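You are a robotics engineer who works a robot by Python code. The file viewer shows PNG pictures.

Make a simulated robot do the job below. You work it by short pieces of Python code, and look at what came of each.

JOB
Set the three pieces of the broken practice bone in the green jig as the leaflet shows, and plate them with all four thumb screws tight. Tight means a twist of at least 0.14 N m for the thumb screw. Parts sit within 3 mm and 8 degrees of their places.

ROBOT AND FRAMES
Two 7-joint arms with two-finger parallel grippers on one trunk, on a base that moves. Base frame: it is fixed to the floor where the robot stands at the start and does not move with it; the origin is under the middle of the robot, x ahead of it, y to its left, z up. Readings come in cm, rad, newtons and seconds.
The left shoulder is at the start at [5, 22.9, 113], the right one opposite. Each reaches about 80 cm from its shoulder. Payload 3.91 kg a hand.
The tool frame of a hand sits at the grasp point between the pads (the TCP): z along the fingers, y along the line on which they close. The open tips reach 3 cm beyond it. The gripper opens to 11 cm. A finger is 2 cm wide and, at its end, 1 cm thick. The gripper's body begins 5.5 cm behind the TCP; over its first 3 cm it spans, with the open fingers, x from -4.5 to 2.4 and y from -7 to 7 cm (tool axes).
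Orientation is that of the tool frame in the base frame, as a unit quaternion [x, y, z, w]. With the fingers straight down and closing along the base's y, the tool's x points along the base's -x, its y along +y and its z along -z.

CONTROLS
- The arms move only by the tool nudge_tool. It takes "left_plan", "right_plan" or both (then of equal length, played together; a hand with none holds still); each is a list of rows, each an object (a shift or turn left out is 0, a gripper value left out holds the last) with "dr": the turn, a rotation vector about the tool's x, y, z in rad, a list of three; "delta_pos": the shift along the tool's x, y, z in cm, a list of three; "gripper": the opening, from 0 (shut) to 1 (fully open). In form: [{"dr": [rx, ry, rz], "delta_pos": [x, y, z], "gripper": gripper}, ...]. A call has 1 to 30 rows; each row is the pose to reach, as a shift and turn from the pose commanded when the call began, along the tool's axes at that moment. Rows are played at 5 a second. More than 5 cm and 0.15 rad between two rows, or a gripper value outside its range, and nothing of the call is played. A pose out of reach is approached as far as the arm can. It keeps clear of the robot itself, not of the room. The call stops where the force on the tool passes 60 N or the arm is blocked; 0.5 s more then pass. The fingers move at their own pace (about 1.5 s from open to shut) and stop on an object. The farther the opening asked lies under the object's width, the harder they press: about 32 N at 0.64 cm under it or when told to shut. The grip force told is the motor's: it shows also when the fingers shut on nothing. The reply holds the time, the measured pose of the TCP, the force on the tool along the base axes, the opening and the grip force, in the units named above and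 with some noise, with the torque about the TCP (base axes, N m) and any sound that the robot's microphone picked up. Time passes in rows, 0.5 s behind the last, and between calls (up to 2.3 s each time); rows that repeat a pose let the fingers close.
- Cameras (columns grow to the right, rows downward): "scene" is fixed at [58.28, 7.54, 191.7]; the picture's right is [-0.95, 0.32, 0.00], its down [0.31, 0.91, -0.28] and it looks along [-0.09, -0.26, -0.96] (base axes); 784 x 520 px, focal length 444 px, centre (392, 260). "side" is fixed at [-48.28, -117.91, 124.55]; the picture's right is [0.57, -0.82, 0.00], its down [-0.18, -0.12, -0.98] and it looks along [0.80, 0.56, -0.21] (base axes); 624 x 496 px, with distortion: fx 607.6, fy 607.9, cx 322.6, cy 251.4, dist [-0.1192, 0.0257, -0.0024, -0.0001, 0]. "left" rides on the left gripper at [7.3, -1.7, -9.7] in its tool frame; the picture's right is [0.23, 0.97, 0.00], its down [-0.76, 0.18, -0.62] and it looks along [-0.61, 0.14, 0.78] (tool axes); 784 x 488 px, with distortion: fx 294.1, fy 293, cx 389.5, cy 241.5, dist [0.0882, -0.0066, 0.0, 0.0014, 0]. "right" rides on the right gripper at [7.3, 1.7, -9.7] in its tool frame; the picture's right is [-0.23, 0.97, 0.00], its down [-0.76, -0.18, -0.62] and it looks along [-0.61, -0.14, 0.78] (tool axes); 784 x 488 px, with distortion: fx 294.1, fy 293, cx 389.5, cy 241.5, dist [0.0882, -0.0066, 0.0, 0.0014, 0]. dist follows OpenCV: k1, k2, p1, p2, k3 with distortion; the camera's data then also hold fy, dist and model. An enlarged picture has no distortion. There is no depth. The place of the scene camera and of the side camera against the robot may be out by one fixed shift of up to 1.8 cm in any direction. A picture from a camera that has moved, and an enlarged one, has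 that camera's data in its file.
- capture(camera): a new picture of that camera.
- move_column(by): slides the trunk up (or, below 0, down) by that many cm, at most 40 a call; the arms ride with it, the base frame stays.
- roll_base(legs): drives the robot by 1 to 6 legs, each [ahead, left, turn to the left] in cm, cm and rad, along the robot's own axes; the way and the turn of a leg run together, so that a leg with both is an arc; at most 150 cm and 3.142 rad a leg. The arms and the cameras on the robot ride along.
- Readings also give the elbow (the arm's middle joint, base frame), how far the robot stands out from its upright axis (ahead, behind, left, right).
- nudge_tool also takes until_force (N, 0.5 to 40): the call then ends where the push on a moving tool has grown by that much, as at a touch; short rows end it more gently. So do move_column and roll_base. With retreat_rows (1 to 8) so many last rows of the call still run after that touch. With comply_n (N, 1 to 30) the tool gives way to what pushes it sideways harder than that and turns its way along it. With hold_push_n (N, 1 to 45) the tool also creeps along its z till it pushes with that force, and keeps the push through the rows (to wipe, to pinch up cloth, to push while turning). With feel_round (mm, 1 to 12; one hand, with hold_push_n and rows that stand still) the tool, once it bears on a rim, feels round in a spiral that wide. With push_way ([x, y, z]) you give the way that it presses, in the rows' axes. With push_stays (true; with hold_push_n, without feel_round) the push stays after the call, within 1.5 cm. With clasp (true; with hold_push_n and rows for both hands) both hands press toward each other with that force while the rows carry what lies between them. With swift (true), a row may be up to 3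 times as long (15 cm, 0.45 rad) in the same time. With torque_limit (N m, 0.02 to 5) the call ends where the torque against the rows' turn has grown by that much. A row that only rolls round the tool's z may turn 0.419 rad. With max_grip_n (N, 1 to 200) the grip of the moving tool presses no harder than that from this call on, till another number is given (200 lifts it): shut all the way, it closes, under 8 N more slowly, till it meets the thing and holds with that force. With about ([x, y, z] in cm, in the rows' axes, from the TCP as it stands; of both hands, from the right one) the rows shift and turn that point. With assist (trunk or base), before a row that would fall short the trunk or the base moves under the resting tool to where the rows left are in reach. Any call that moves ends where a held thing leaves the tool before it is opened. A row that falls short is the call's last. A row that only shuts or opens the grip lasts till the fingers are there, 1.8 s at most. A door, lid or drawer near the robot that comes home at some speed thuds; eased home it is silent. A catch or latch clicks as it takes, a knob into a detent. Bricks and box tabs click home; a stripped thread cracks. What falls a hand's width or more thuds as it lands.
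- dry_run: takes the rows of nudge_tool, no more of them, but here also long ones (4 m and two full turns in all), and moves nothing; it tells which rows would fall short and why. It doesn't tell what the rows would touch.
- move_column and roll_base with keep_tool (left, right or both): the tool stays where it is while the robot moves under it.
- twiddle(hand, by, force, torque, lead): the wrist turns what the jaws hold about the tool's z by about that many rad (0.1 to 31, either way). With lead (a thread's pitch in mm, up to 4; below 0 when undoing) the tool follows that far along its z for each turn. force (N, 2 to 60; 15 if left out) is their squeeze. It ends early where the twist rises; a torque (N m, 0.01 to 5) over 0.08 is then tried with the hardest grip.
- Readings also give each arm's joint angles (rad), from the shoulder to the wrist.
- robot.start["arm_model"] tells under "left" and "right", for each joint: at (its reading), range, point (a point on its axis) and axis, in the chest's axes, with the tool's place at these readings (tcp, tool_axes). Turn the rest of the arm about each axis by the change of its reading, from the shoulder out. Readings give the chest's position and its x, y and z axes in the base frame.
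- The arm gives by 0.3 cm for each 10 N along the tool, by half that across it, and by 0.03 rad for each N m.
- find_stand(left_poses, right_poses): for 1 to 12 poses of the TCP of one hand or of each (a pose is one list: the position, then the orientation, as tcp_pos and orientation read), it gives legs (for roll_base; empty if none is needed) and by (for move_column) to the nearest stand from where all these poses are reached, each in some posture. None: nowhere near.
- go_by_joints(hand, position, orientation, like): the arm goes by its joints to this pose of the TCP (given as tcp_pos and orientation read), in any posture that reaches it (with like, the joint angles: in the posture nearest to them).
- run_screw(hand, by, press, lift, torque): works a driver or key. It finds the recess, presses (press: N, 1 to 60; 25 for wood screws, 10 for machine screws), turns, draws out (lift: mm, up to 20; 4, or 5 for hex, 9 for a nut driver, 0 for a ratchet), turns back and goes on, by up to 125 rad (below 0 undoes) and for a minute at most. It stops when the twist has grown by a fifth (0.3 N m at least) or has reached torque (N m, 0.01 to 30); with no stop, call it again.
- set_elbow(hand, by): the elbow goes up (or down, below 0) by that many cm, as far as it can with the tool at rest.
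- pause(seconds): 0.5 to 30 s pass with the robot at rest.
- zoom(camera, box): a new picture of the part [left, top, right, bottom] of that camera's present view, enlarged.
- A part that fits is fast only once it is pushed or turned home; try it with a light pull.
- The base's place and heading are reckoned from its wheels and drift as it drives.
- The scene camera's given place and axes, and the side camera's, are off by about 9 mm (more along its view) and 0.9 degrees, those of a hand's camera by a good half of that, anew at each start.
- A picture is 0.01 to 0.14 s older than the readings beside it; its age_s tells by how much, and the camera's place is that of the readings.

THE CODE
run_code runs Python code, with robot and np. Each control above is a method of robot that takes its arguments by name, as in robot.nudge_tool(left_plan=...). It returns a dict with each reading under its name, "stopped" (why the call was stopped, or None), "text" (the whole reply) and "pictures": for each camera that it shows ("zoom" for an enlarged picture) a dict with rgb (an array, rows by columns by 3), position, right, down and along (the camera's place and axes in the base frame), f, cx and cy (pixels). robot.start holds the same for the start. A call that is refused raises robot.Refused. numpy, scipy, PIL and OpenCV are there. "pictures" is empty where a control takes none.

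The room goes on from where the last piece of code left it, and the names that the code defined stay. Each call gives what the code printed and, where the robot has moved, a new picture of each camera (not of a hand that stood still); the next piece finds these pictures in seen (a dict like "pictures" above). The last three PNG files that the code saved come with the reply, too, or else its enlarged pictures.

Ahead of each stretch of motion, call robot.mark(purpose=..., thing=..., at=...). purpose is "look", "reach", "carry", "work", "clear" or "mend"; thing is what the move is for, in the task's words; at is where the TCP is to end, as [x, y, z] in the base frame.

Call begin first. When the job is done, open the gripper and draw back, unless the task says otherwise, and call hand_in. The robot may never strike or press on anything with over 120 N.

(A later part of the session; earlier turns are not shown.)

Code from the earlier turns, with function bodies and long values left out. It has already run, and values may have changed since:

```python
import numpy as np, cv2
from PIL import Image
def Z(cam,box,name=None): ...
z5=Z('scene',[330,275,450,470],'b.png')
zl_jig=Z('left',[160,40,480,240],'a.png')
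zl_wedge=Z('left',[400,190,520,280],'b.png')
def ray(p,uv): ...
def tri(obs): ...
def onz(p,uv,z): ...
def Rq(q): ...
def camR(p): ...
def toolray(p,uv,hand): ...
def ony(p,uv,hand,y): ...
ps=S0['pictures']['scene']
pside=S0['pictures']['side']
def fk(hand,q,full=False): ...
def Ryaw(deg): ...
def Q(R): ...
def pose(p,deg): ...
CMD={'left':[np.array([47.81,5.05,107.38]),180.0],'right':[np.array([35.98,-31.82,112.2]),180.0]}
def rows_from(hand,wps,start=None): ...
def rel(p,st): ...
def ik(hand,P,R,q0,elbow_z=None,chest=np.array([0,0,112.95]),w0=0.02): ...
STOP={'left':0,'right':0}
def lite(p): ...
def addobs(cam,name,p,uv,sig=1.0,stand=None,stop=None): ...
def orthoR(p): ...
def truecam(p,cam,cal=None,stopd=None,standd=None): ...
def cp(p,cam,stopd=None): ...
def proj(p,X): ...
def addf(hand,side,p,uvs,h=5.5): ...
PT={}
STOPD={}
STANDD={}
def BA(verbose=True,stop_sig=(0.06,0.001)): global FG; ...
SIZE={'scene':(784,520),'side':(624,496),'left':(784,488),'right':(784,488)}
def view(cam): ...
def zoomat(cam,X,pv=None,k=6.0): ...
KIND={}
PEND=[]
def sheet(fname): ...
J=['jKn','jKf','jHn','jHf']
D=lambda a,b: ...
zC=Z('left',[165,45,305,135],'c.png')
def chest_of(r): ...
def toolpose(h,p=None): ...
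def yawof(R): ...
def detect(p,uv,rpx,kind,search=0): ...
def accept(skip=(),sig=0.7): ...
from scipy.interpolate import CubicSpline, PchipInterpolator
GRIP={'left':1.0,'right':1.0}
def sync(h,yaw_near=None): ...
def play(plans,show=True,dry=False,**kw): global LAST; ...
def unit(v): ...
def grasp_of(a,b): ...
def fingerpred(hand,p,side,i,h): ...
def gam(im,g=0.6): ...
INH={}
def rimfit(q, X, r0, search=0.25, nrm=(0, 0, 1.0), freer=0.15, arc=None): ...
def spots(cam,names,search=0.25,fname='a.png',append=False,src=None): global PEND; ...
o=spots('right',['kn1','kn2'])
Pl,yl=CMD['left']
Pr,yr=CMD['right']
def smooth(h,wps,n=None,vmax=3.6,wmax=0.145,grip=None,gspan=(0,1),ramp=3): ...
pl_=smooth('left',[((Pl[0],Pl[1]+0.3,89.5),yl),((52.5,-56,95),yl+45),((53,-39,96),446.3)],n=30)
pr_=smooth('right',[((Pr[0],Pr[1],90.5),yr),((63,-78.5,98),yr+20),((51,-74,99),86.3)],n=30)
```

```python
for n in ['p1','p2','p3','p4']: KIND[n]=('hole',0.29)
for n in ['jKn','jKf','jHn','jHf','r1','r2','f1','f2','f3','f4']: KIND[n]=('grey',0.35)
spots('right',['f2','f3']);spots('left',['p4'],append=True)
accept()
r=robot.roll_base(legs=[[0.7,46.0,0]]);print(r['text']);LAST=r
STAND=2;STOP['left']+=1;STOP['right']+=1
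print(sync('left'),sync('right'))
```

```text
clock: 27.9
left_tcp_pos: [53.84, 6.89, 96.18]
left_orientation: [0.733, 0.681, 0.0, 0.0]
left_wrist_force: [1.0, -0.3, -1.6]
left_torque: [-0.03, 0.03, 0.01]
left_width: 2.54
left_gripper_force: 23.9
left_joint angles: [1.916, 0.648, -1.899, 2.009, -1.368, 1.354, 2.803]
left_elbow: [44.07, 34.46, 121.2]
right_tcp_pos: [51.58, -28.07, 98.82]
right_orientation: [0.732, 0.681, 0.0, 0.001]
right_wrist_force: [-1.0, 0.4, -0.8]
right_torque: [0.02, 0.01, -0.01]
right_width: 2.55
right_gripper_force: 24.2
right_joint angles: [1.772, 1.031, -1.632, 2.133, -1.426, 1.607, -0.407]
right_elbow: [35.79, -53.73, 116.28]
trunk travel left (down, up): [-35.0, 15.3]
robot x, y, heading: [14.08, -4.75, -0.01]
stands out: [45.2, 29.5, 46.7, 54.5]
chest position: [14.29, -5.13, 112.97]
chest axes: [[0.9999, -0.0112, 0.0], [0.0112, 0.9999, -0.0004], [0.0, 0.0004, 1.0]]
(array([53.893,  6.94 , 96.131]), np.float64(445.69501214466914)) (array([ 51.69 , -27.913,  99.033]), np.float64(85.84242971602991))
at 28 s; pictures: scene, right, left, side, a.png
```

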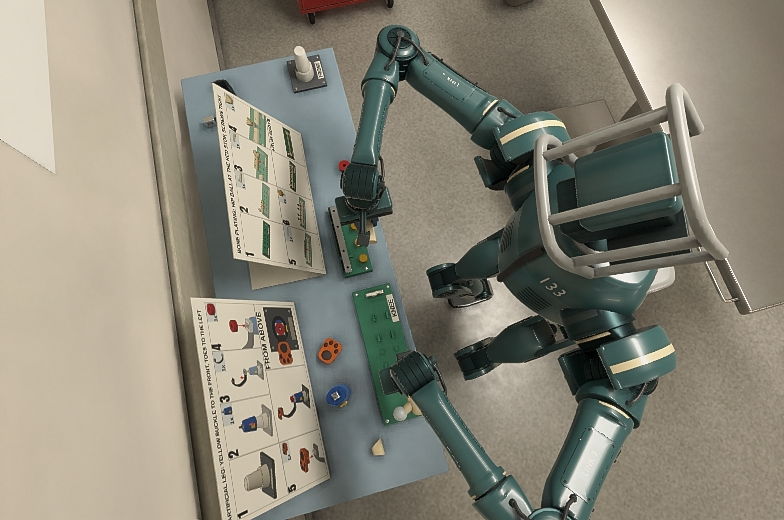

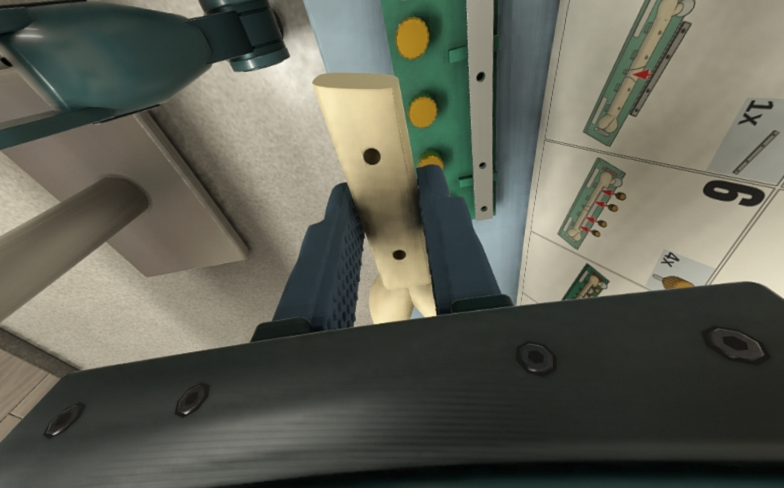

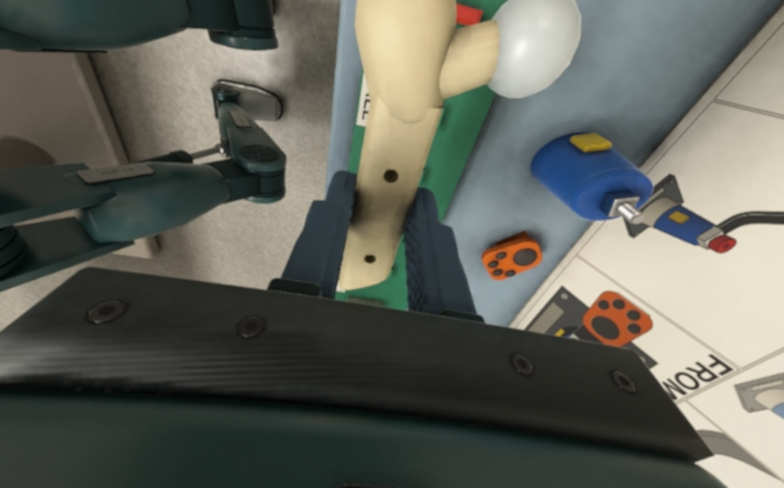

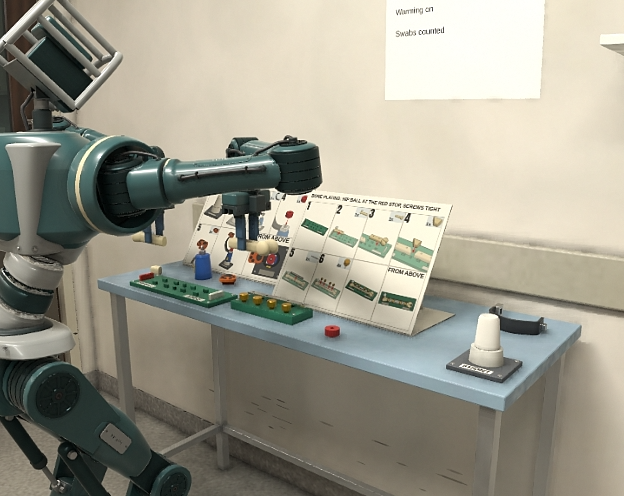

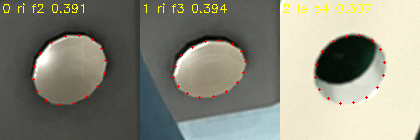

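```python
for n in ['jKn','jKf','jHn','jHf','r1','r2','f1','f2','f3','f4']: KIND[n]=('grey',0.39)
for n in ['p1','p2','p3','p4']: KIND[n]=('hole',0.305)
spots('right',['p2','p3','p4'],search=0.7)
accept();REF=2
sd=BA()
def jigframe():
    C=np.mean([PT[n] for n in J],0);es=(PT['jHn']+PT['jHf']-PT['jKn']-PT['jKf']);es[2]=0;es=unit(es);et=np.array([es[1],-es[0],0]);return C,es,et
def JW(s,t,z):
    C,es,et=jigframe();X=C+s*es+t*et;X[2]=z;return X
def WJ(X):
    C,es,et=jigframe();return np.array([(X-C)@es,(X-C)@et,X[2]])
for n in J: print(n,PT[n],WJ(PT[n]))
def cpS(p,cam,stop,stand):
    P,R=truecam(p,cam,stopd=STOPD.get((cam,stop)),standd=STANDD.get(stand) if stand!=REF else None);q=dict(p);q['position']=P;q['right'],q['down'],q['along']=R.T;return q
def rect(q,s0,s1,t0,t1,z,k=32,grid=True):
    # picture from above as in the leaflet: hip (s>0) to the left, far side (t>0) up
    ss=np.arange(s1,s0,-1/k);tt=np.arange(t1,t0,-1/k);Sg,Tg=np.meshgrid(ss,tt);C,es,et=jigframe()
    X=C+Sg.reshape(-1,1)*es+Tg.reshape(-1,1)*et;X[:,2]=z
    uv=proj(q,X).astype(np.float32).reshape(len(tt),len(ss),2)
    im=cv2.remap(q['rgb'],uv[...,0],uv[...,1],cv2.INTER_CUBIC)
    if grid:
        for s in range(int(np.ceil(s0)),int(s1)+1):
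            x=int(round((s1-s)*k));cv2.line(im,(x,0),(x,8),(255,255,0),1);cv2.putText(im,str(s),(x-6,20),0,0.33,(255,255,0),1)
        for t in range(int(np.ceil(t0)),int(t1)+1):
            y=int(round((t1-t)*k));cv2.line(im,(0,y),(8,y),(255,255,0),1);cv2.putText(im,str(t),(10,y+4),0,0.33,(255,255,0),1)
    return im
a=rect(cp(z5,'scene'),-17,17,-5.5,5.5,82.0);b=rect(cpS(zl_jig,'left',0,0),-17,17,-5.5,5.5,82.0)
src=np.float32([[617,390],[94,214],[152,121],[656,298]]);dst=np.float32([[17-15.57,5.5-4.097],[17+15.57,5.5-4.097],[17+15.57,5.5+4.097],[17-15.57,5.5+4.097]])*32
c=cv2.warpPerspective(zC['rgb'],cv2.getPerspectiveTransform(src,dst),(a.shape[1],a.shape[0]),flags=cv2.INTER_CUBIC)
Image.fromarray(np.vstack([a,b,c])).save('b.png')
```

```text
rms 0.22 finger 0.55 FG [    0.1       0.08      0.958     2.993 -2003.227  1050.152   668.763]
scene [-0.179  0.179 -0.172] [-0.228  0.509 -0.214] sd [0.404 0.22  0.204] [0.102 0.2   0.154]
side [-0.806 -0.055 -1.753] [-0.011  0.686  0.078] sd [0.41  0.285 0.221] [0.114 0.162 0.092]
left [0.475 0.13  0.287] [ 0.203 -0.34  -0.2  ] sd [0.028 0.071 0.105] [0.146 0.085 0.074]
right [0.009 0.082 1.504] [ 0.058  0.019 -0.406] sd [0.024 0.065 0.1  ] [0.078 0.073 0.075]
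stand 0 [-0.565  0.035 -0.005]
stand 1 [-0.369  0.016 -0.003]
jKn [ 50.796 -15.62   81.334] [-15.573  -4.1    81.334]
jKf [ 58.976 -16.175  81.337] [-15.585   4.1    81.337]
jHn [52.863 15.464 81.33 ] [15.579 -4.098 81.33 ]
jHf [61.04  14.921 81.334] [15.579  4.098 81.334]
at 28 s; pictures: a.png, b.png
```

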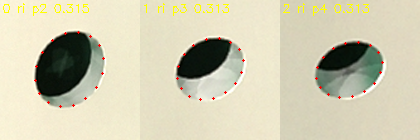

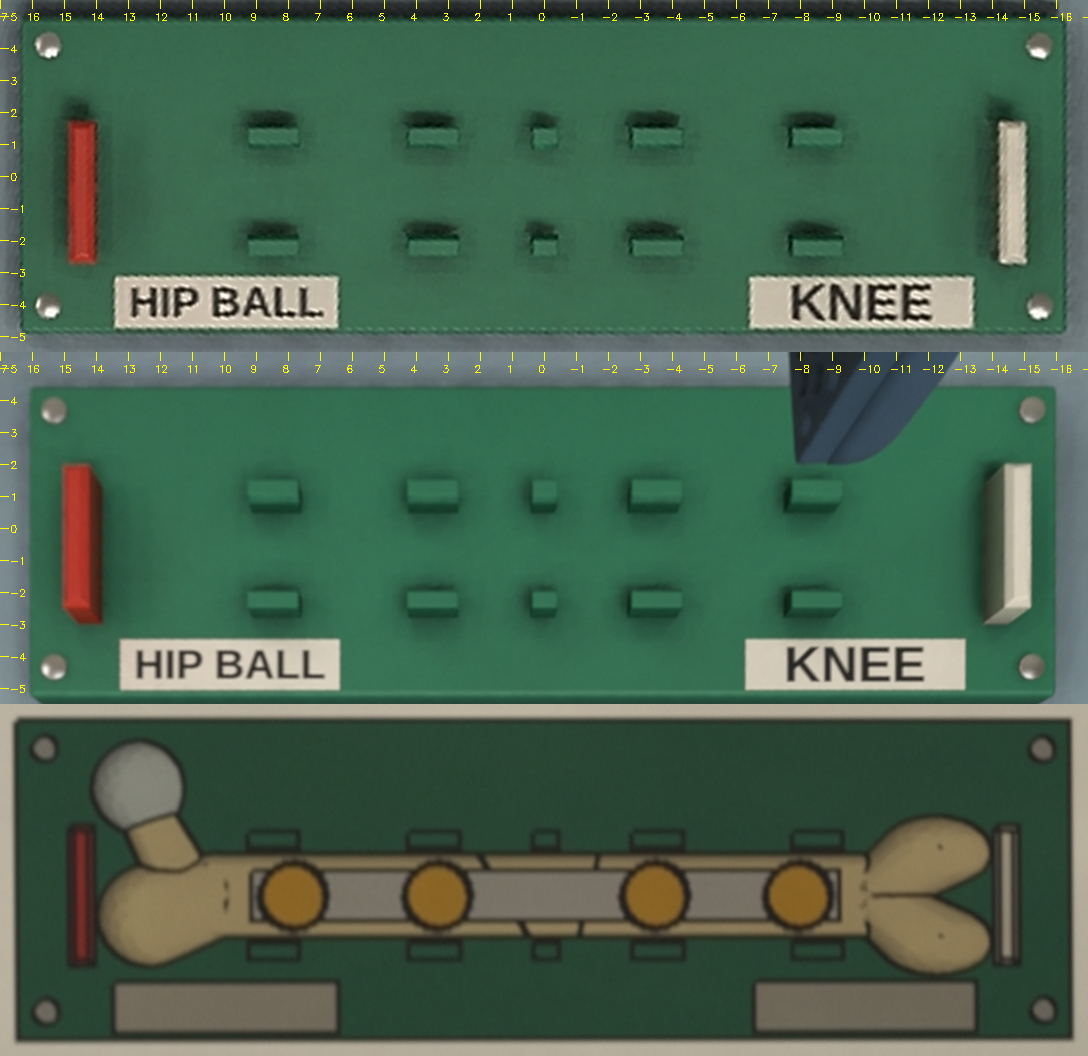

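```python
def mosaic(cam,s0,s1,t0,t1,z,k=40,zk=3.0,stop=True):
    # rectified picture from enlargements of the present view
    pv=view(cam);sdn=STOPD.get((cam,STOP.get(cam))) if stop else None
    ss=np.arange(s1,s0,-1/k);tt=np.arange(t1,t0,-1/k);Sg,Tg=np.meshgrid(ss,tt);C,es,et=jigframe()
    X=C+Sg.reshape(-1,1)*es+Tg.reshape(-1,1)*et;X[:,2]=z
    uv=proj(cp(pv,cam,sdn),X);W,Hh=SIZE[cam];ins=(uv[:,0]>0)&(uv[:,0]<W)&(uv[:,1]>0)&(uv[:,1]<Hh)
    out=np.zeros((len(X),3),np.uint8);done=~ins;w,h=W/zk,Hh/zk
    for it in range(30):
        if done.all(): break
        rem=uv[~done];u0=rem[:,0].min()-4;sel=rem[rem[:,0]<u0+w*0.85];v0=sel[:,1].min()-4
        u0=min(max(u0,0),W-w);v0=min(max(v0,0),Hh-h)
        p=robot.zoom(camera=cam,box=[int(u0),int(v0),int(u0+w),int(v0+h)])['pictures']['zoom']
        q=proj(cp(p,cam,sdn),X).astype(np.float32);ok=(q[:,0]>=0)&(q[:,0]<=W-1)&(q[:,1]>=0)&(q[:,1]<=Hh-1)&~done
        im=cv2.remap(p['rgb'],q[:,0].reshape(Sg.shape),q[:,1].reshape(Sg.shape),cv2.INTER_CUBIC).reshape(-1,3)
        out[ok]=im[ok];done|=ok
        done|=(uv[:,0]>=u0)&(uv[:,0]<u0+w*0.9)&(uv[:,1]>=v0)&(uv[:,1]<v0+h*0.9)
    im=out.reshape(len(tt),len(ss),3).copy()
    for s in range(int(np.ceil(s0)),int(s1)+1):
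        x=int(round((s1-s)*k));cv2.line(im,(x,0),(x,8),(255,255,0),1);cv2.putText(im,str(s),(x-6,20),0,0.33,(255,255,0),1)
    for t in range(int(np.ceil(t0)),int(t1)+1):
        y=int(round((t1-t)*k));cv2.line(im,(0,y),(8,y),(255,255,0),1);cv2.putText(im,str(t),(10,y+4),0,0.33,(255,255,0),1)
    return im
def overlay(cam,p,fname,extra=(),g=0.8):
    q=cp(p,cam,STOPD.get((cam,STOP.get(cam))));im=gam(p['rgb'],g).copy()
    def poly(P3,col,closed=True):
        uv=proj(q,np.array(P3))
        if np.abs(uv).max()<5000: cv2.polylines(im,[np.round(uv*16).astype(np.int32)],closed,col,1,cv2.LINE_AA,4)
    for sg in (1,-1):
        poly([JW(sg*s,t,ZJ) for s,t in [(6.5,-3.1),(13.5,-3.1),(13.5,-4.7),(6.5,-4.7)]],(255,0,255))
        poly([JW(sg*s,t,ZJ) for s,t in [(14.0,1.7),(14.8,1.7),(14.8,-2.7),(14.0,-2.7)]],(255,0,255))
        for sc,hl in ((8.5,0.8),(3.5,0.8),(0,0.4)):
            for ts in (1,-1):
                poly([JW(sg*sc+a,-0.5+ts*b,ZJ) for a,b in [(-hl,1.42),(hl,1.42),(hl,2.02),(-hl,2.02)]],(255,255,0))
    poly([JW(s,5.1,ZJ) for s in np.linspace(-16.5,16.5,20)],(255,0,255),False);poly([JW(s,-5.1,ZJ) for s in np.linspace(-16.5,16.5,20)],(255,0,255),False)
    for e in extra: poly(e,(0,255,255))
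    Image.fromarray(im).save(fname)
ZJ=81.25
overlay('scene',Z('scene',[335,275,435,345]),'a.png')
overlay('left',Z('left',[300,0,580,175]),'b.png')
overlay('left',Z('left',[290,190,500,320]),'c.png')
```

```text
at 28 s; pictures: a.png, b.png, c.png
```

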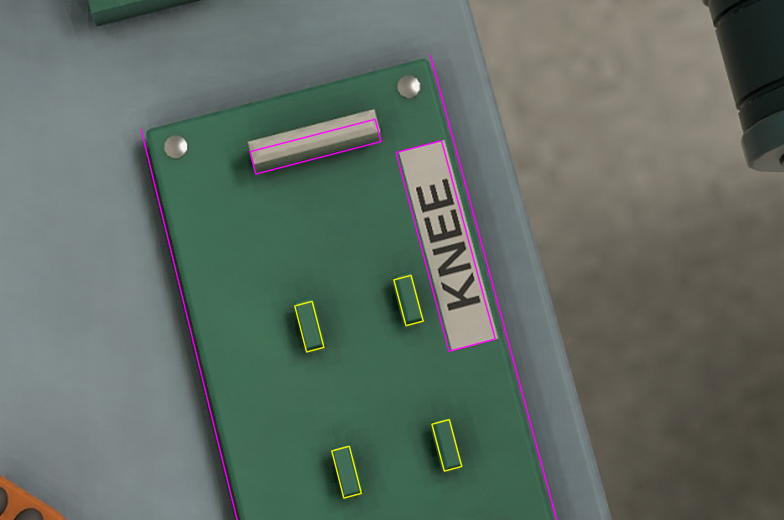

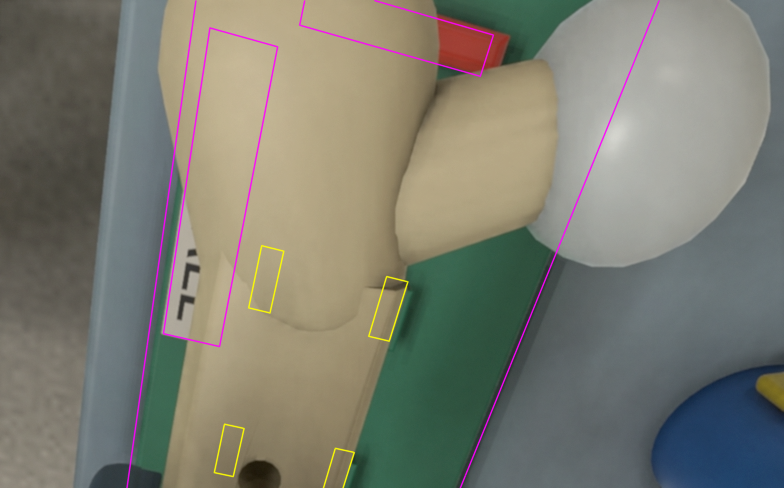

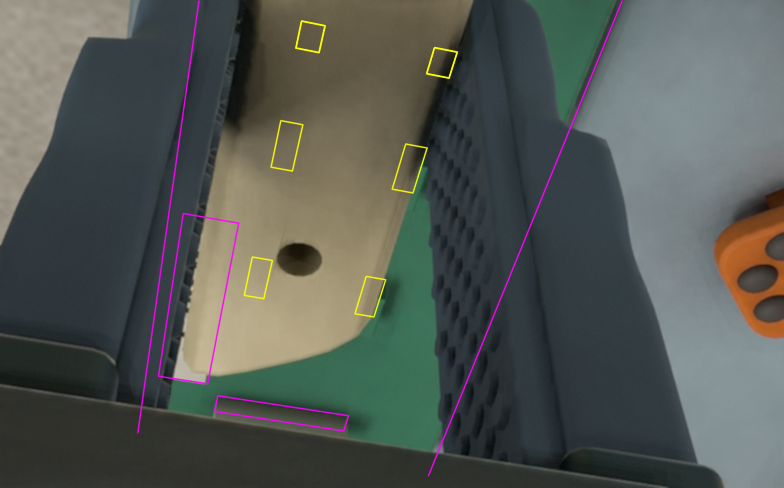

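```python
C,es,et=jigframe();YJ=np.degrees(np.arctan2(es[1],es[0]));print(YJ)
def place_pose(a,b,A,B,z,yaw_near):
    # tool pose that puts in-hand points a,b over world points A,B
    va=(a-b)[:2]*[1,-1];vA=(A-B)[:2]
    y=np.degrees(np.arctan2(vA[1],vA[0])-np.arctan2(va[1],va[0]));y+=360*round((yaw_near-y)/360)
    P=(A+B)/2-Ryaw(y)@((a+b)/2);P[2]=z;return P,y
o=spots('left',['hip1','hip2'],src={n:toolpose('left')[0]+toolpose('left')[1]@INH[n] for n in ['hip1','hip2']})
for n in o:
    P,R=toolpose('left');v=R.T@(o[n]-P);print(n,v,v-INH[n]);INH[n]=v
Ph,yh=place_pose(INH['hip1'],INH['hip2'],JW(7.88,-0.5,0),JW(3.40,-0.5,0),86.7,446);print(Ph,yh)
sync('left')
pl_=smooth('left',[(Ph+[-0.3,0.15,3.5],yh),(Ph,yh)],vmax=2.5)
robot.mark(purpose='carry',thing='hip piece into the jig at the red stop',at=[float(Ph[0]),float(Ph[1]),84.75])
r=play({'left':pl_})
overlay('left',Z('left',[250,0,600,220]),'b.png')
overlay('left',Z('left',[260,160,510,315]),'c.png')
```

```text
86.19865962925633
hip1 [ 2.114 -0.024  1.113] [ 0.007  0.    -0.   ]
hip2 [-2.383 -0.005  1.134] [-0.011  0.001  0.   ]
[55.818  5.442 86.7  ] 445.9565861511329
left cmd [55.818  5.442 86.7  ] 445.96 cam [55.783  5.264 86.548] 85.77 [ 0.001 -0.001] tcp [55.73, 5.29, 86.61] F [0.0, 0.0, -1.1] T [-0.04, 0.02, 0.0] w 2.54 24.1 q [1.717, 0.543, -1.99, 1.885, -1.553, 1.208, 2.82]
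stopped: None ['clock: 29.3', "left joints allow a turn about the tool's z of: [5.76, -0.175]"]
at 29 s; pictures: scene, left, side, a.png, b.png, c.png
```

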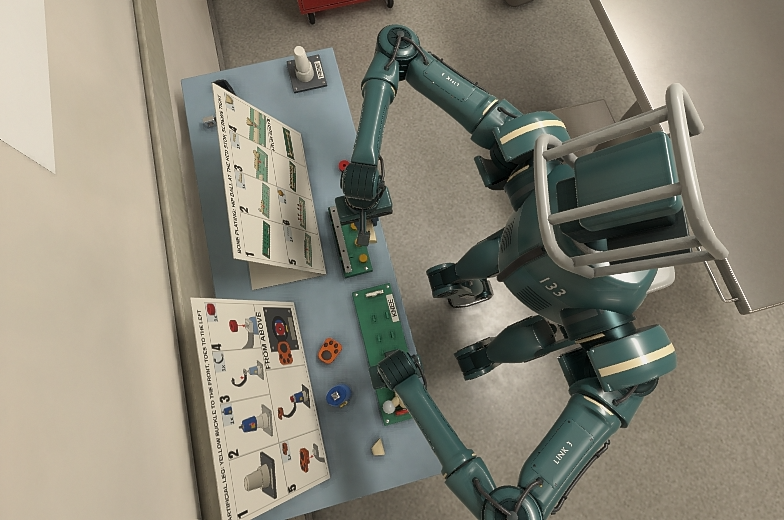

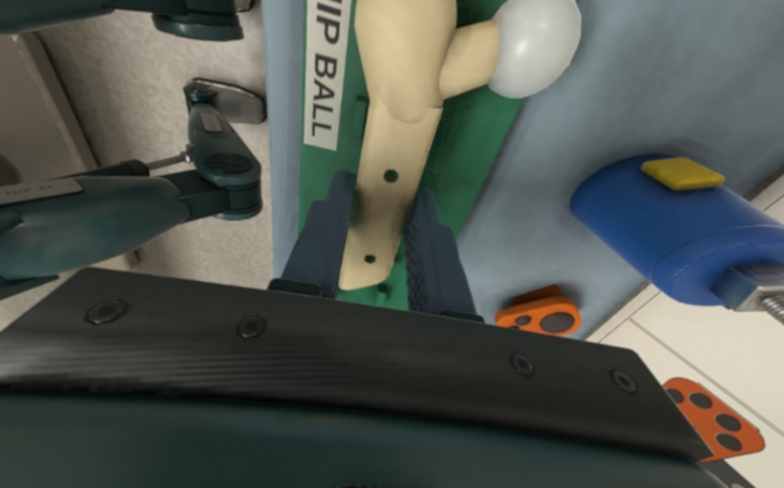

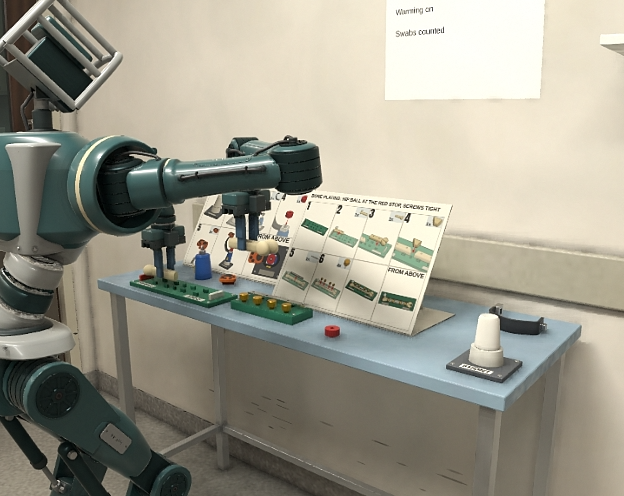

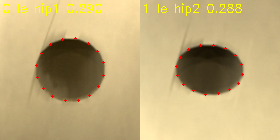

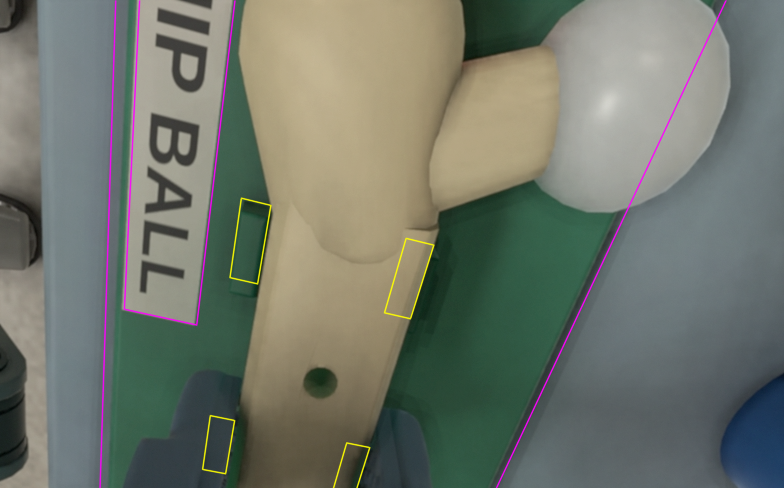

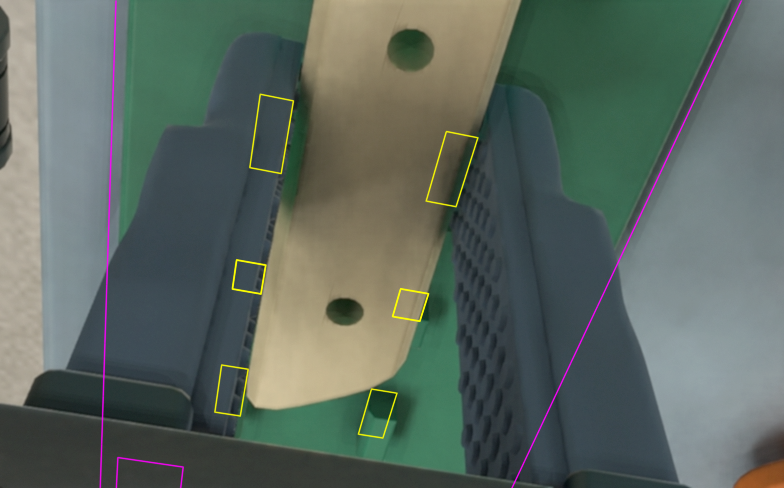

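```python
sync('left')
P0=CMD['left'][0].copy()
pl_=[(np.r_[Ph[:2],z],yh,None) for z in (86.1,85.6,85.2,84.95,84.75,84.6,84.5)]
r=play({'left':pl_},until_force=4)
P,R=toolpose('left')
for n in ['hip1','hip2']: print(n,WJ(P+R@INH[n]))
overlay('left',Z('left',[250,0,600,220]),'b.png')
```

```text
left cmd [55.818  5.442 84.5  ] 445.96 cam [55.933  5.442 84.723] 86.23 [-0.002 -0.002] tcp [55.89, 5.45, 84.73] F [-0.4, 0.4, 1.0] T [-0.01, 0.0, 0.03] w 2.54 23.1 q [1.681, 0.539, -2.007, 1.868, -1.59, 1.18, 2.829]
stopped: stopped in row 7 (left hand): the force on the tool changed by as much as was asked; the commanded pose now lies on the row's line, as far along as the tool got ['clock: 31.3', "left joints allow a turn about the tool's z of: [5.76, -0.175]", "stopped in row 7 (left hand): the force on the tool changed by as much as was asked; the commanded pose now lies on the row's line, as far along as the tool got"]
hip1 [ 7.894 -0.398 83.605]
hip2 [ 3.397 -0.376 83.595]
at 31 s; pictures: scene, left, side, b.png
```

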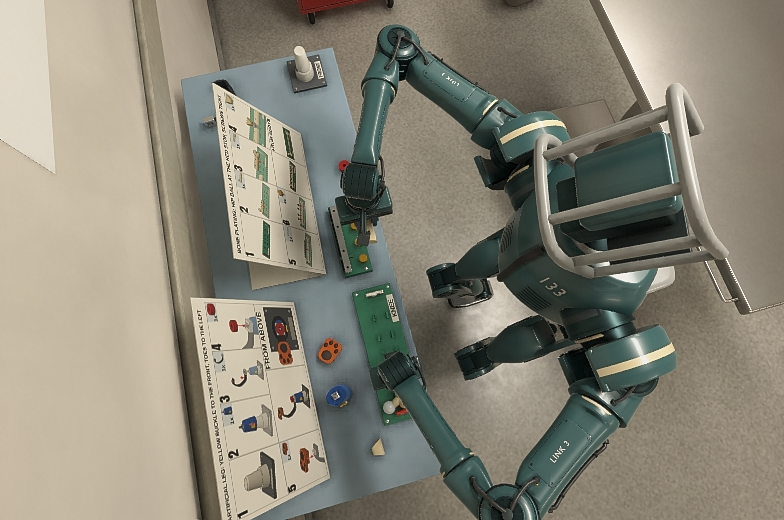

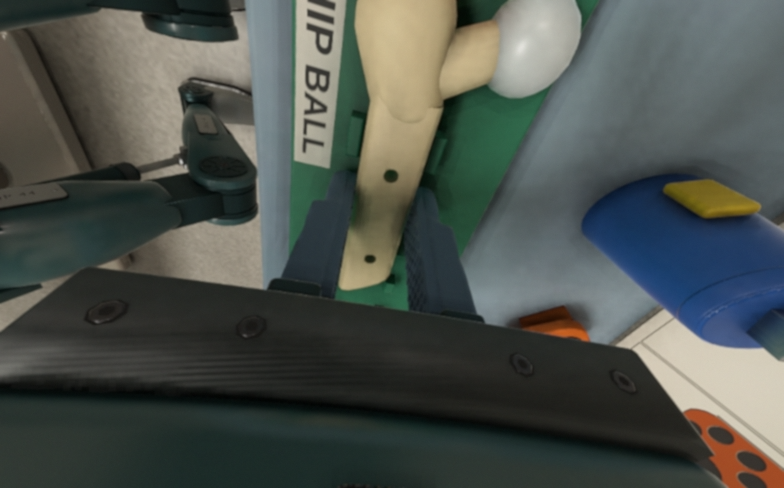

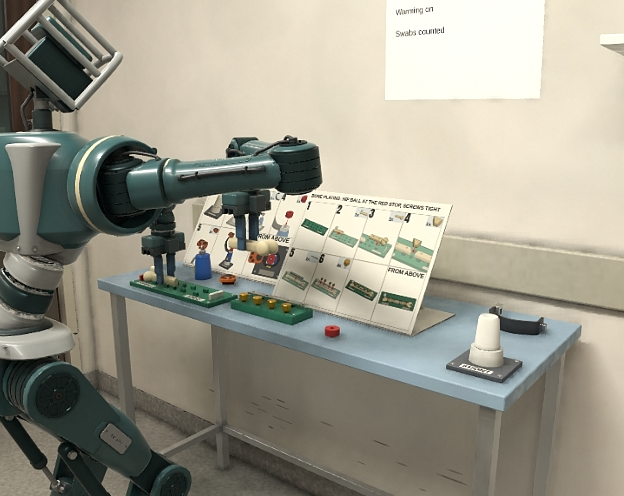

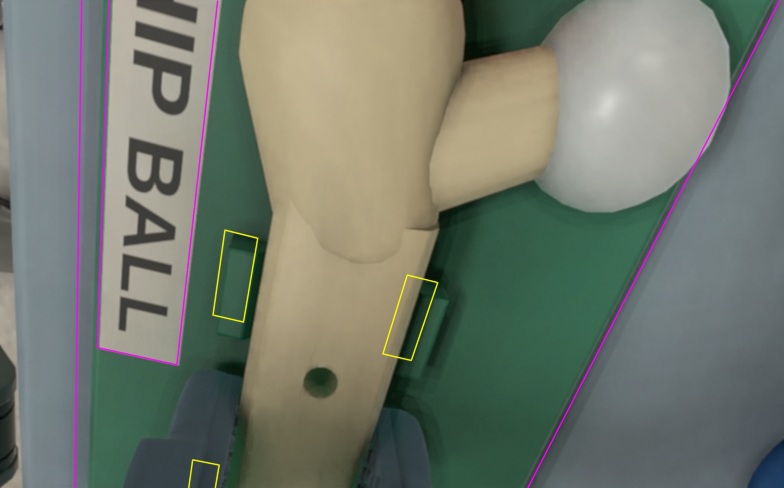

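```python
P,y=sync('left')
tgt=np.r_[Ph[:2],P[2]+0.02]
r=play({'left':[(tgt,yh+0.1,None)]})
P,R=toolpose('left')
for n in ['hip1','hip2']: print(n,WJ(P+R@INH[n]))
```

```text
left cmd [55.818  5.442 84.743] 446.06 cam [55.914  5.451 84.763] 86.11 [ 0.    -0.003] tcp [55.86, 5.47, 84.76] F [0.9, -0.5, -1.5] T [-0.02, -0.04, -0.04] w 2.54 23.9 q [1.682, 0.541, -2.007, 1.873, -1.593, 1.18, 2.831]
stopped: None ['clock: 31.7', "left joints allow a turn about the tool's z of: [5.76, -0.175]"]
hip1 [ 7.901 -0.409 83.643]
hip2 [ 3.404 -0.397 83.637]
at 32 s; pictures: scene, side
```

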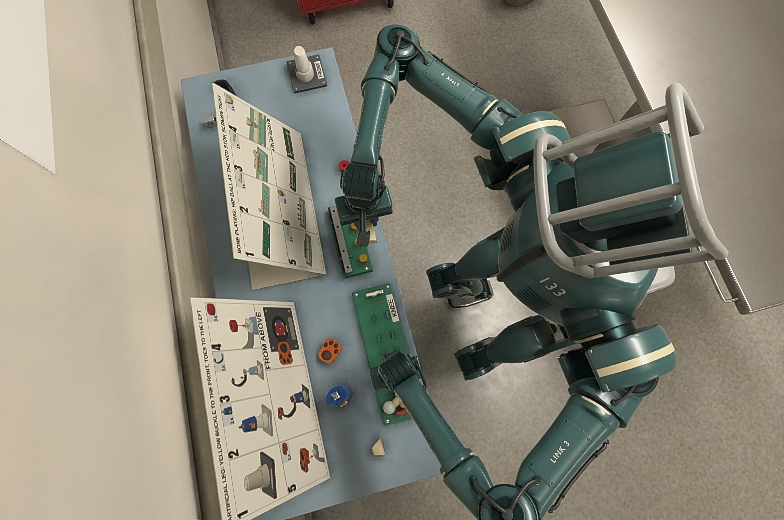

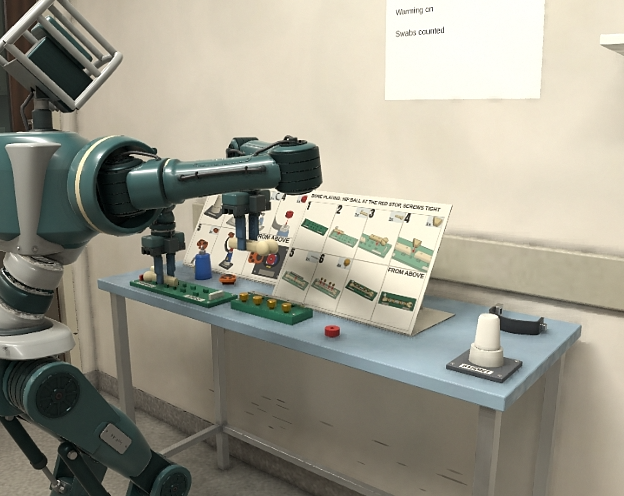

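```python
r=robot.capture(camera='left');print(r['text'])
P,R=toolpose('left');print(P,yawof(R),R[:,2])
for n in ['hip1','hip2']: print(n,WJ(P+R@INH[n]))
im=mosaic('left',-2,14,-5.5,5.5,82.05,k=60)
Image.fromarray(gam(im,0.7)).save('a.png')
```

```text
taken
[55.914  5.451 84.763] 86.11417624281658 [ 0.    -0.003 -1.   ]
hip1 [ 7.901 -0.409 83.643]
hip2 [ 3.404 -0.397 83.637]
at 32 s; pictures: a.png
```

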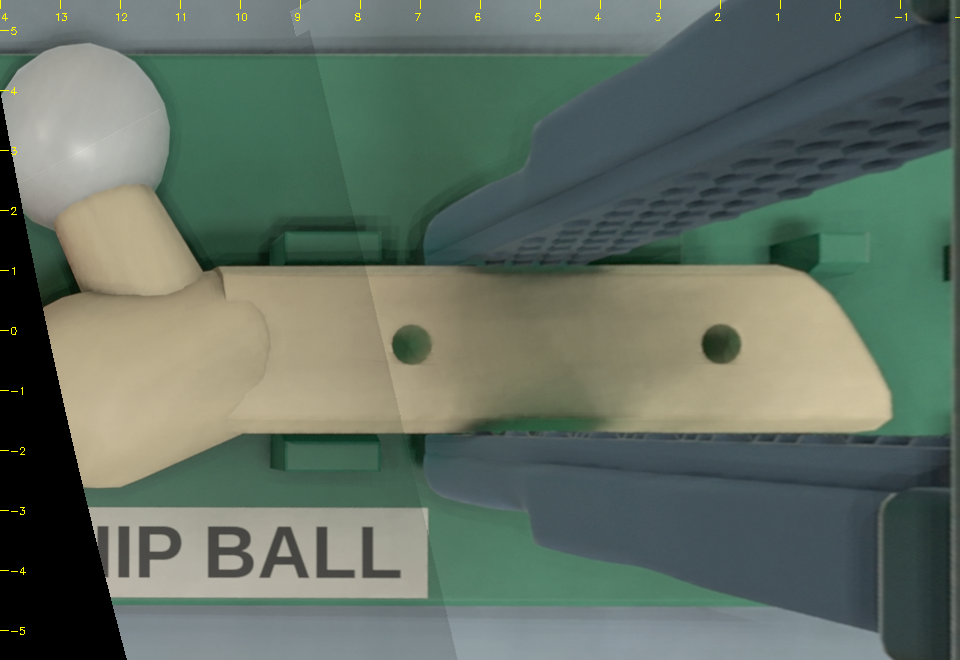

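```python
sw=Z('scene',[315,405,445,492]);q=cp(sw,'scene')
Wc=onz(cp(z5,'scene'),(361,461),81.8);print(Wc,WJ(Wc))
a=rect(q,18,26,0,8,82.45,k=70);b=rect(cpS(zl_wedge,'left',0,0),18,26,0,8,82.45,k=70)
Image.fromarray(np.hstack([a,b])).save('a.png')
print('blue socket',onz(cp(z5,'scene'),(246,322),88),onz(cp(z5,'scene'),(258,322),82),'paw',onz(cp(z5,'scene'),(232,202),82.3))
```

```text
[64.786 19.718 81.8  ] [20.615  7.517 81.8  ]
blue socket [70.163  5.689 88.   ] [69.831  5.915 82.   ] paw [69.007 -4.803 82.3  ]
at 32 s; pictures: a.png
```

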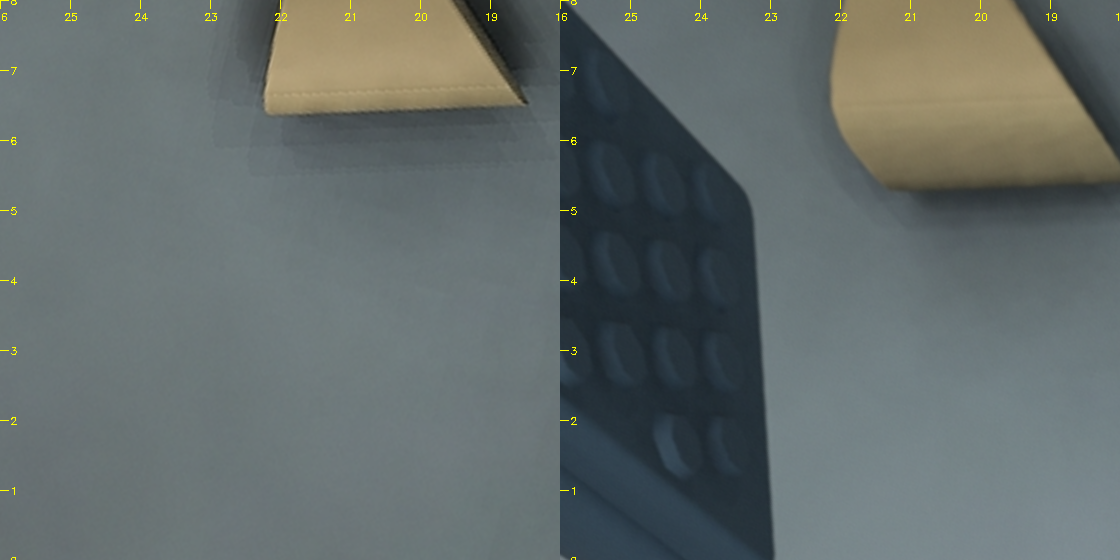

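```python
a=rect(q,17,24,4,11,81.3,k=75);b=rect(cpS(zl_wedge,'left',0,0),17,24,4,11,82.45,k=75)
Image.fromarray(np.hstack([a,b])).save('a.png')
for uv in [(395,205),(429,329),(329,284),(343,334)]: pass
print('leaflet1 bottom',[WJ(onz(cp(ps,'scene'),uv,80.3)) for uv in [(293,302),(330,478)]])
print('leaflet1 top',tri([(cp(ps,'scene'),(191,297)),(cp(pside,'side'),(317,185))]))
```

```text
leaflet1 bottom [array([-18.052,  19.94 ,  80.3  ]), array([24.111, 19.865, 80.3  ])]
leaflet1 top (array([ 89.442, -20.685, 106.549]), [0.22, 0.22])
at 32 s; pictures: a.png
```

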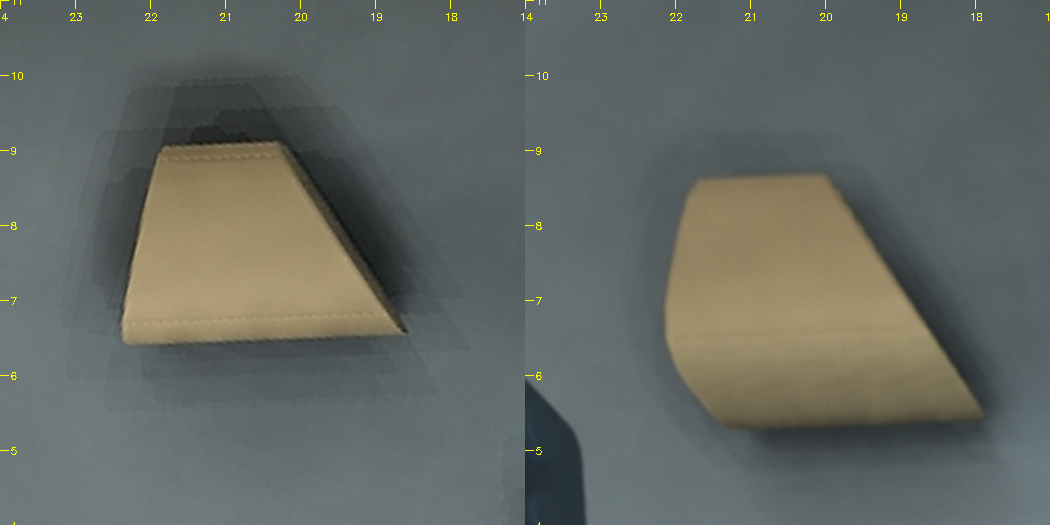

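```python
P,y=sync('left');sync('right')
robot.mark(purpose='clear',thing='hip piece',at=[float(P[0]),float(P[1]),89.5])
GRIP['left']=0.23
r=play({'left':[(P,y,0.35),(P+[0,0,0.7],y,0.35),(P+[0,0,2.3],y,0.35),(P+[0,0,4.5],y,0.37)]})
PT['H1']=JW(7.9,-0.42,83.62);PT['H2']=JW(3.4,-0.42,83.62)
o=spots('left',['H1','H2']);print({n:WJ(o[n]) for n in o});accept()
P,R=toolpose('right')
o=spots('right',['kn1','kn2'],src={n:P+R@INH[n] for n in ['kn1','kn2']},fname='b.png')
for n in o:
    v=R.T@(o[n]-P);print(n,v,v-INH[n]);INH[n]=v
Pk,yk=place_pose(INH['kn1'],INH['kn2'],JW(-7.88,-0.45,0),JW(-3.40,-0.45,0),86.7,86);print(Pk,yk)
Wg=JW(21.0,7.8,90.5);yw=448.4
sync('left')
pr_=smooth('right',[(Pk+[-0.5,-3,5.5],yk),(Pk,yk)],vmax=2.8)
pl_=smooth('left',[(np.r_[(CMD['left'][0][:2]+Wg[:2])/2,91.5],447),(Wg,yw)],n=len(pr_)-2,grip=0.42)
print(len(pr_),play({'left':pl_,'right':pr_},dry=True))
robot.mark(purpose='carry',thing='knee piece into the jig at the white stop',at=[float(Pk[0]),float(Pk[1]),84.6])
r=play({'left':pl_,'right':pr_})
overlay('right',Z('right',[230,0,540,195]),'c.png')
```

```text
left cmd [55.914  5.451 89.263] 446.11 cam [55.547  5.518 89.32 ] 86.13 [ 0.004 -0.004] tcp [55.59, 5.64, 89.38] F [0.6, 0.5, 0.3] T [0.02, -0.03, -0.01] w 4.01 0.1 q [1.763, 0.576, -1.95, 1.918, -1.511, 1.257, 2.817]
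stopped: None ['clock: 33.3', "left joints allow a turn about the tool's z of: [5.76, -0.175]"]
{'H1': array([ 7.82 , -0.608, 83.62 ]), 'H2': array([ 3.353, -0.611, 83.62 ])}
kn1 [-1.876 -0.004  0.988] [-0.002 -0.006  0.   ]
kn2 [ 2.618 -0.014  0.997] [ 0.001 -0.013 -0.   ]
[55.079 -6.321 86.7  ] 86.07977832223439
13 every row is in reach
left cmd [65.094 20.084 90.5  ] 448.4 cam [65.164 20.259 90.575] 87.98 [-0.001 -0.004] tcp [65.11, 20.11, 90.59] F [-0.6, -0.2, -0.1] T [-0.01, 0.0, -0.03] w 4.61 0.0 q [1.768, 0.799, -1.963, 1.576, -1.428, 1.319, 2.279]
right cmd [55.079 -6.321 86.7  ] 86.08 cam [55.022 -6.352 86.604] 85.85 [0.002 0.002] tcp [55.02, -6.46, 86.5] F [0.7, 0.1, -1.5] T [0.04, -0.01, 0.02] w 2.55 24.3 q [1.524, 0.293, -1.754, 1.731, -1.649, 1.382, -0.058]
stopped: None ['clock: 36.4', "left joints allow a turn about the tool's z of: [5.236, -0.698]", "right joints allow a turn about the tool's z of: [3.316, -2.793]"]
at 36 s; pictures: scene, right, left, side, a.png, b.png, c.png
```

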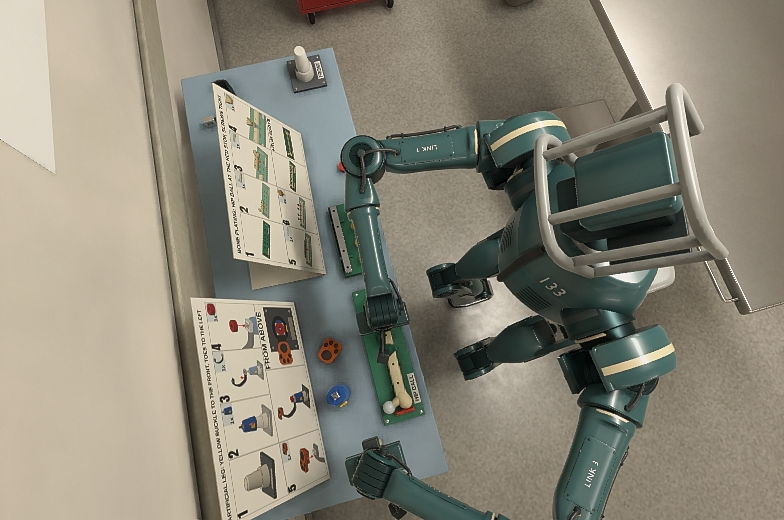

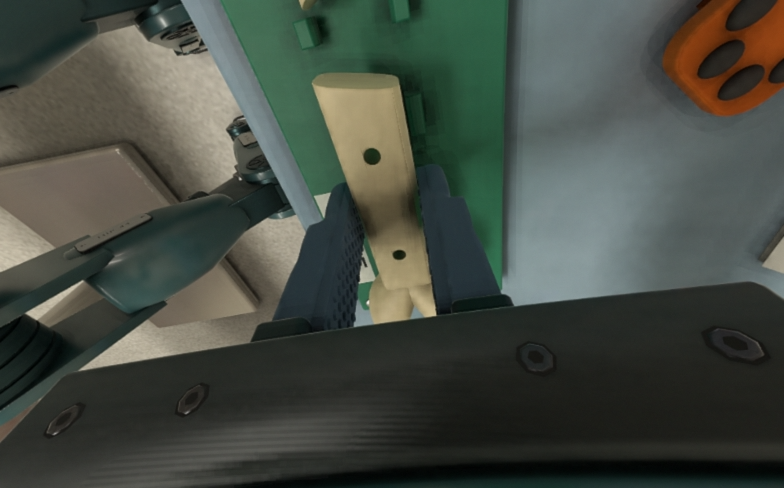

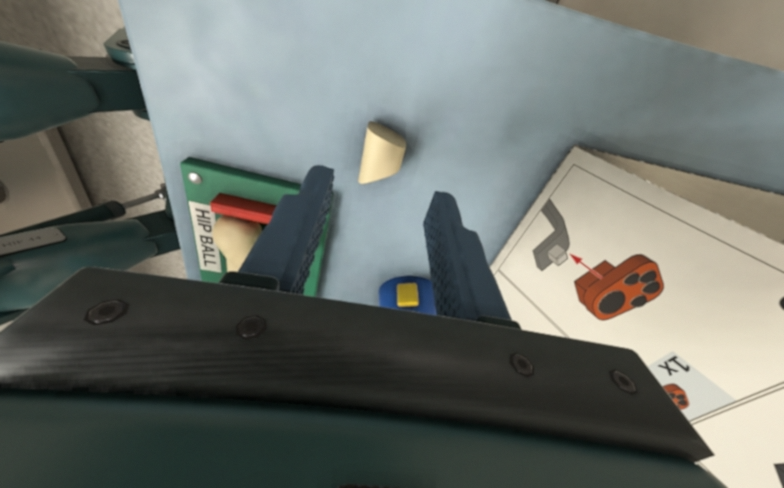

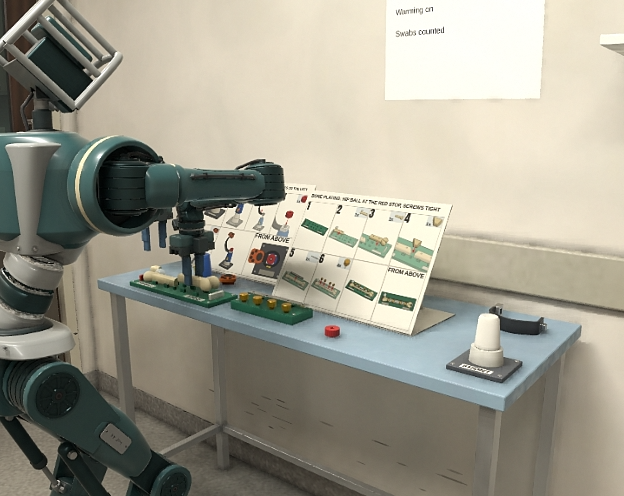

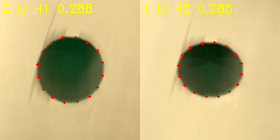

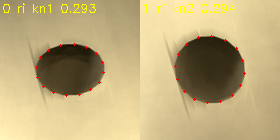

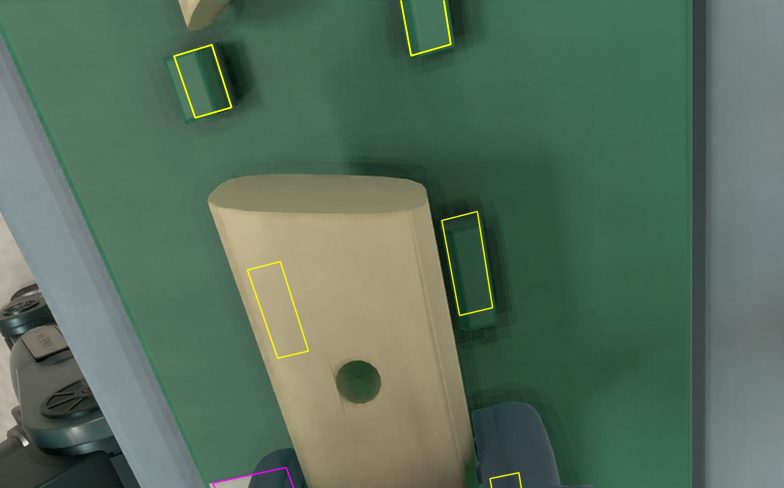

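```python
o=spots('scene',['H1','H2','jHn','jHf']);print({n:WJ(o[n]) for n in o})
o=spots('side',['H1','H2'],append=True);print({n:WJ(o[n]) for n in o})
o=spots('left',['jHn'],append=True);print({n:WJ(o[n]) for n in o})
for h in ('left','right'): print(toolpose(h)[0])
overlay('scene',Z('scene',[335,345,455,430]),'b.png')
im=mosaic('right',-10,2,-5.5,5.5,82.05,k=60)
Image.fromarray(gam(im,0.7)).save('c.png')
```

```text
{'H1': array([ 7.91 , -0.526, 83.62 ]), 'H2': array([ 3.413, -0.528, 83.62 ]), 'jHn': array([15.59 , -4.077, 81.33 ]), 'jHf': array([15.576,  4.115, 81.334])}
{'H1': array([ 7.965, -0.553, 83.62 ]), 'H2': array([ 3.464, -0.543, 83.62 ])}
{'jHn': array([15.66 , -4.017, 81.33 ])}
[65.164 20.259 90.575]
[55.022 -6.352 86.604]
at 36 s; pictures: a.png, b.png, c.png
```

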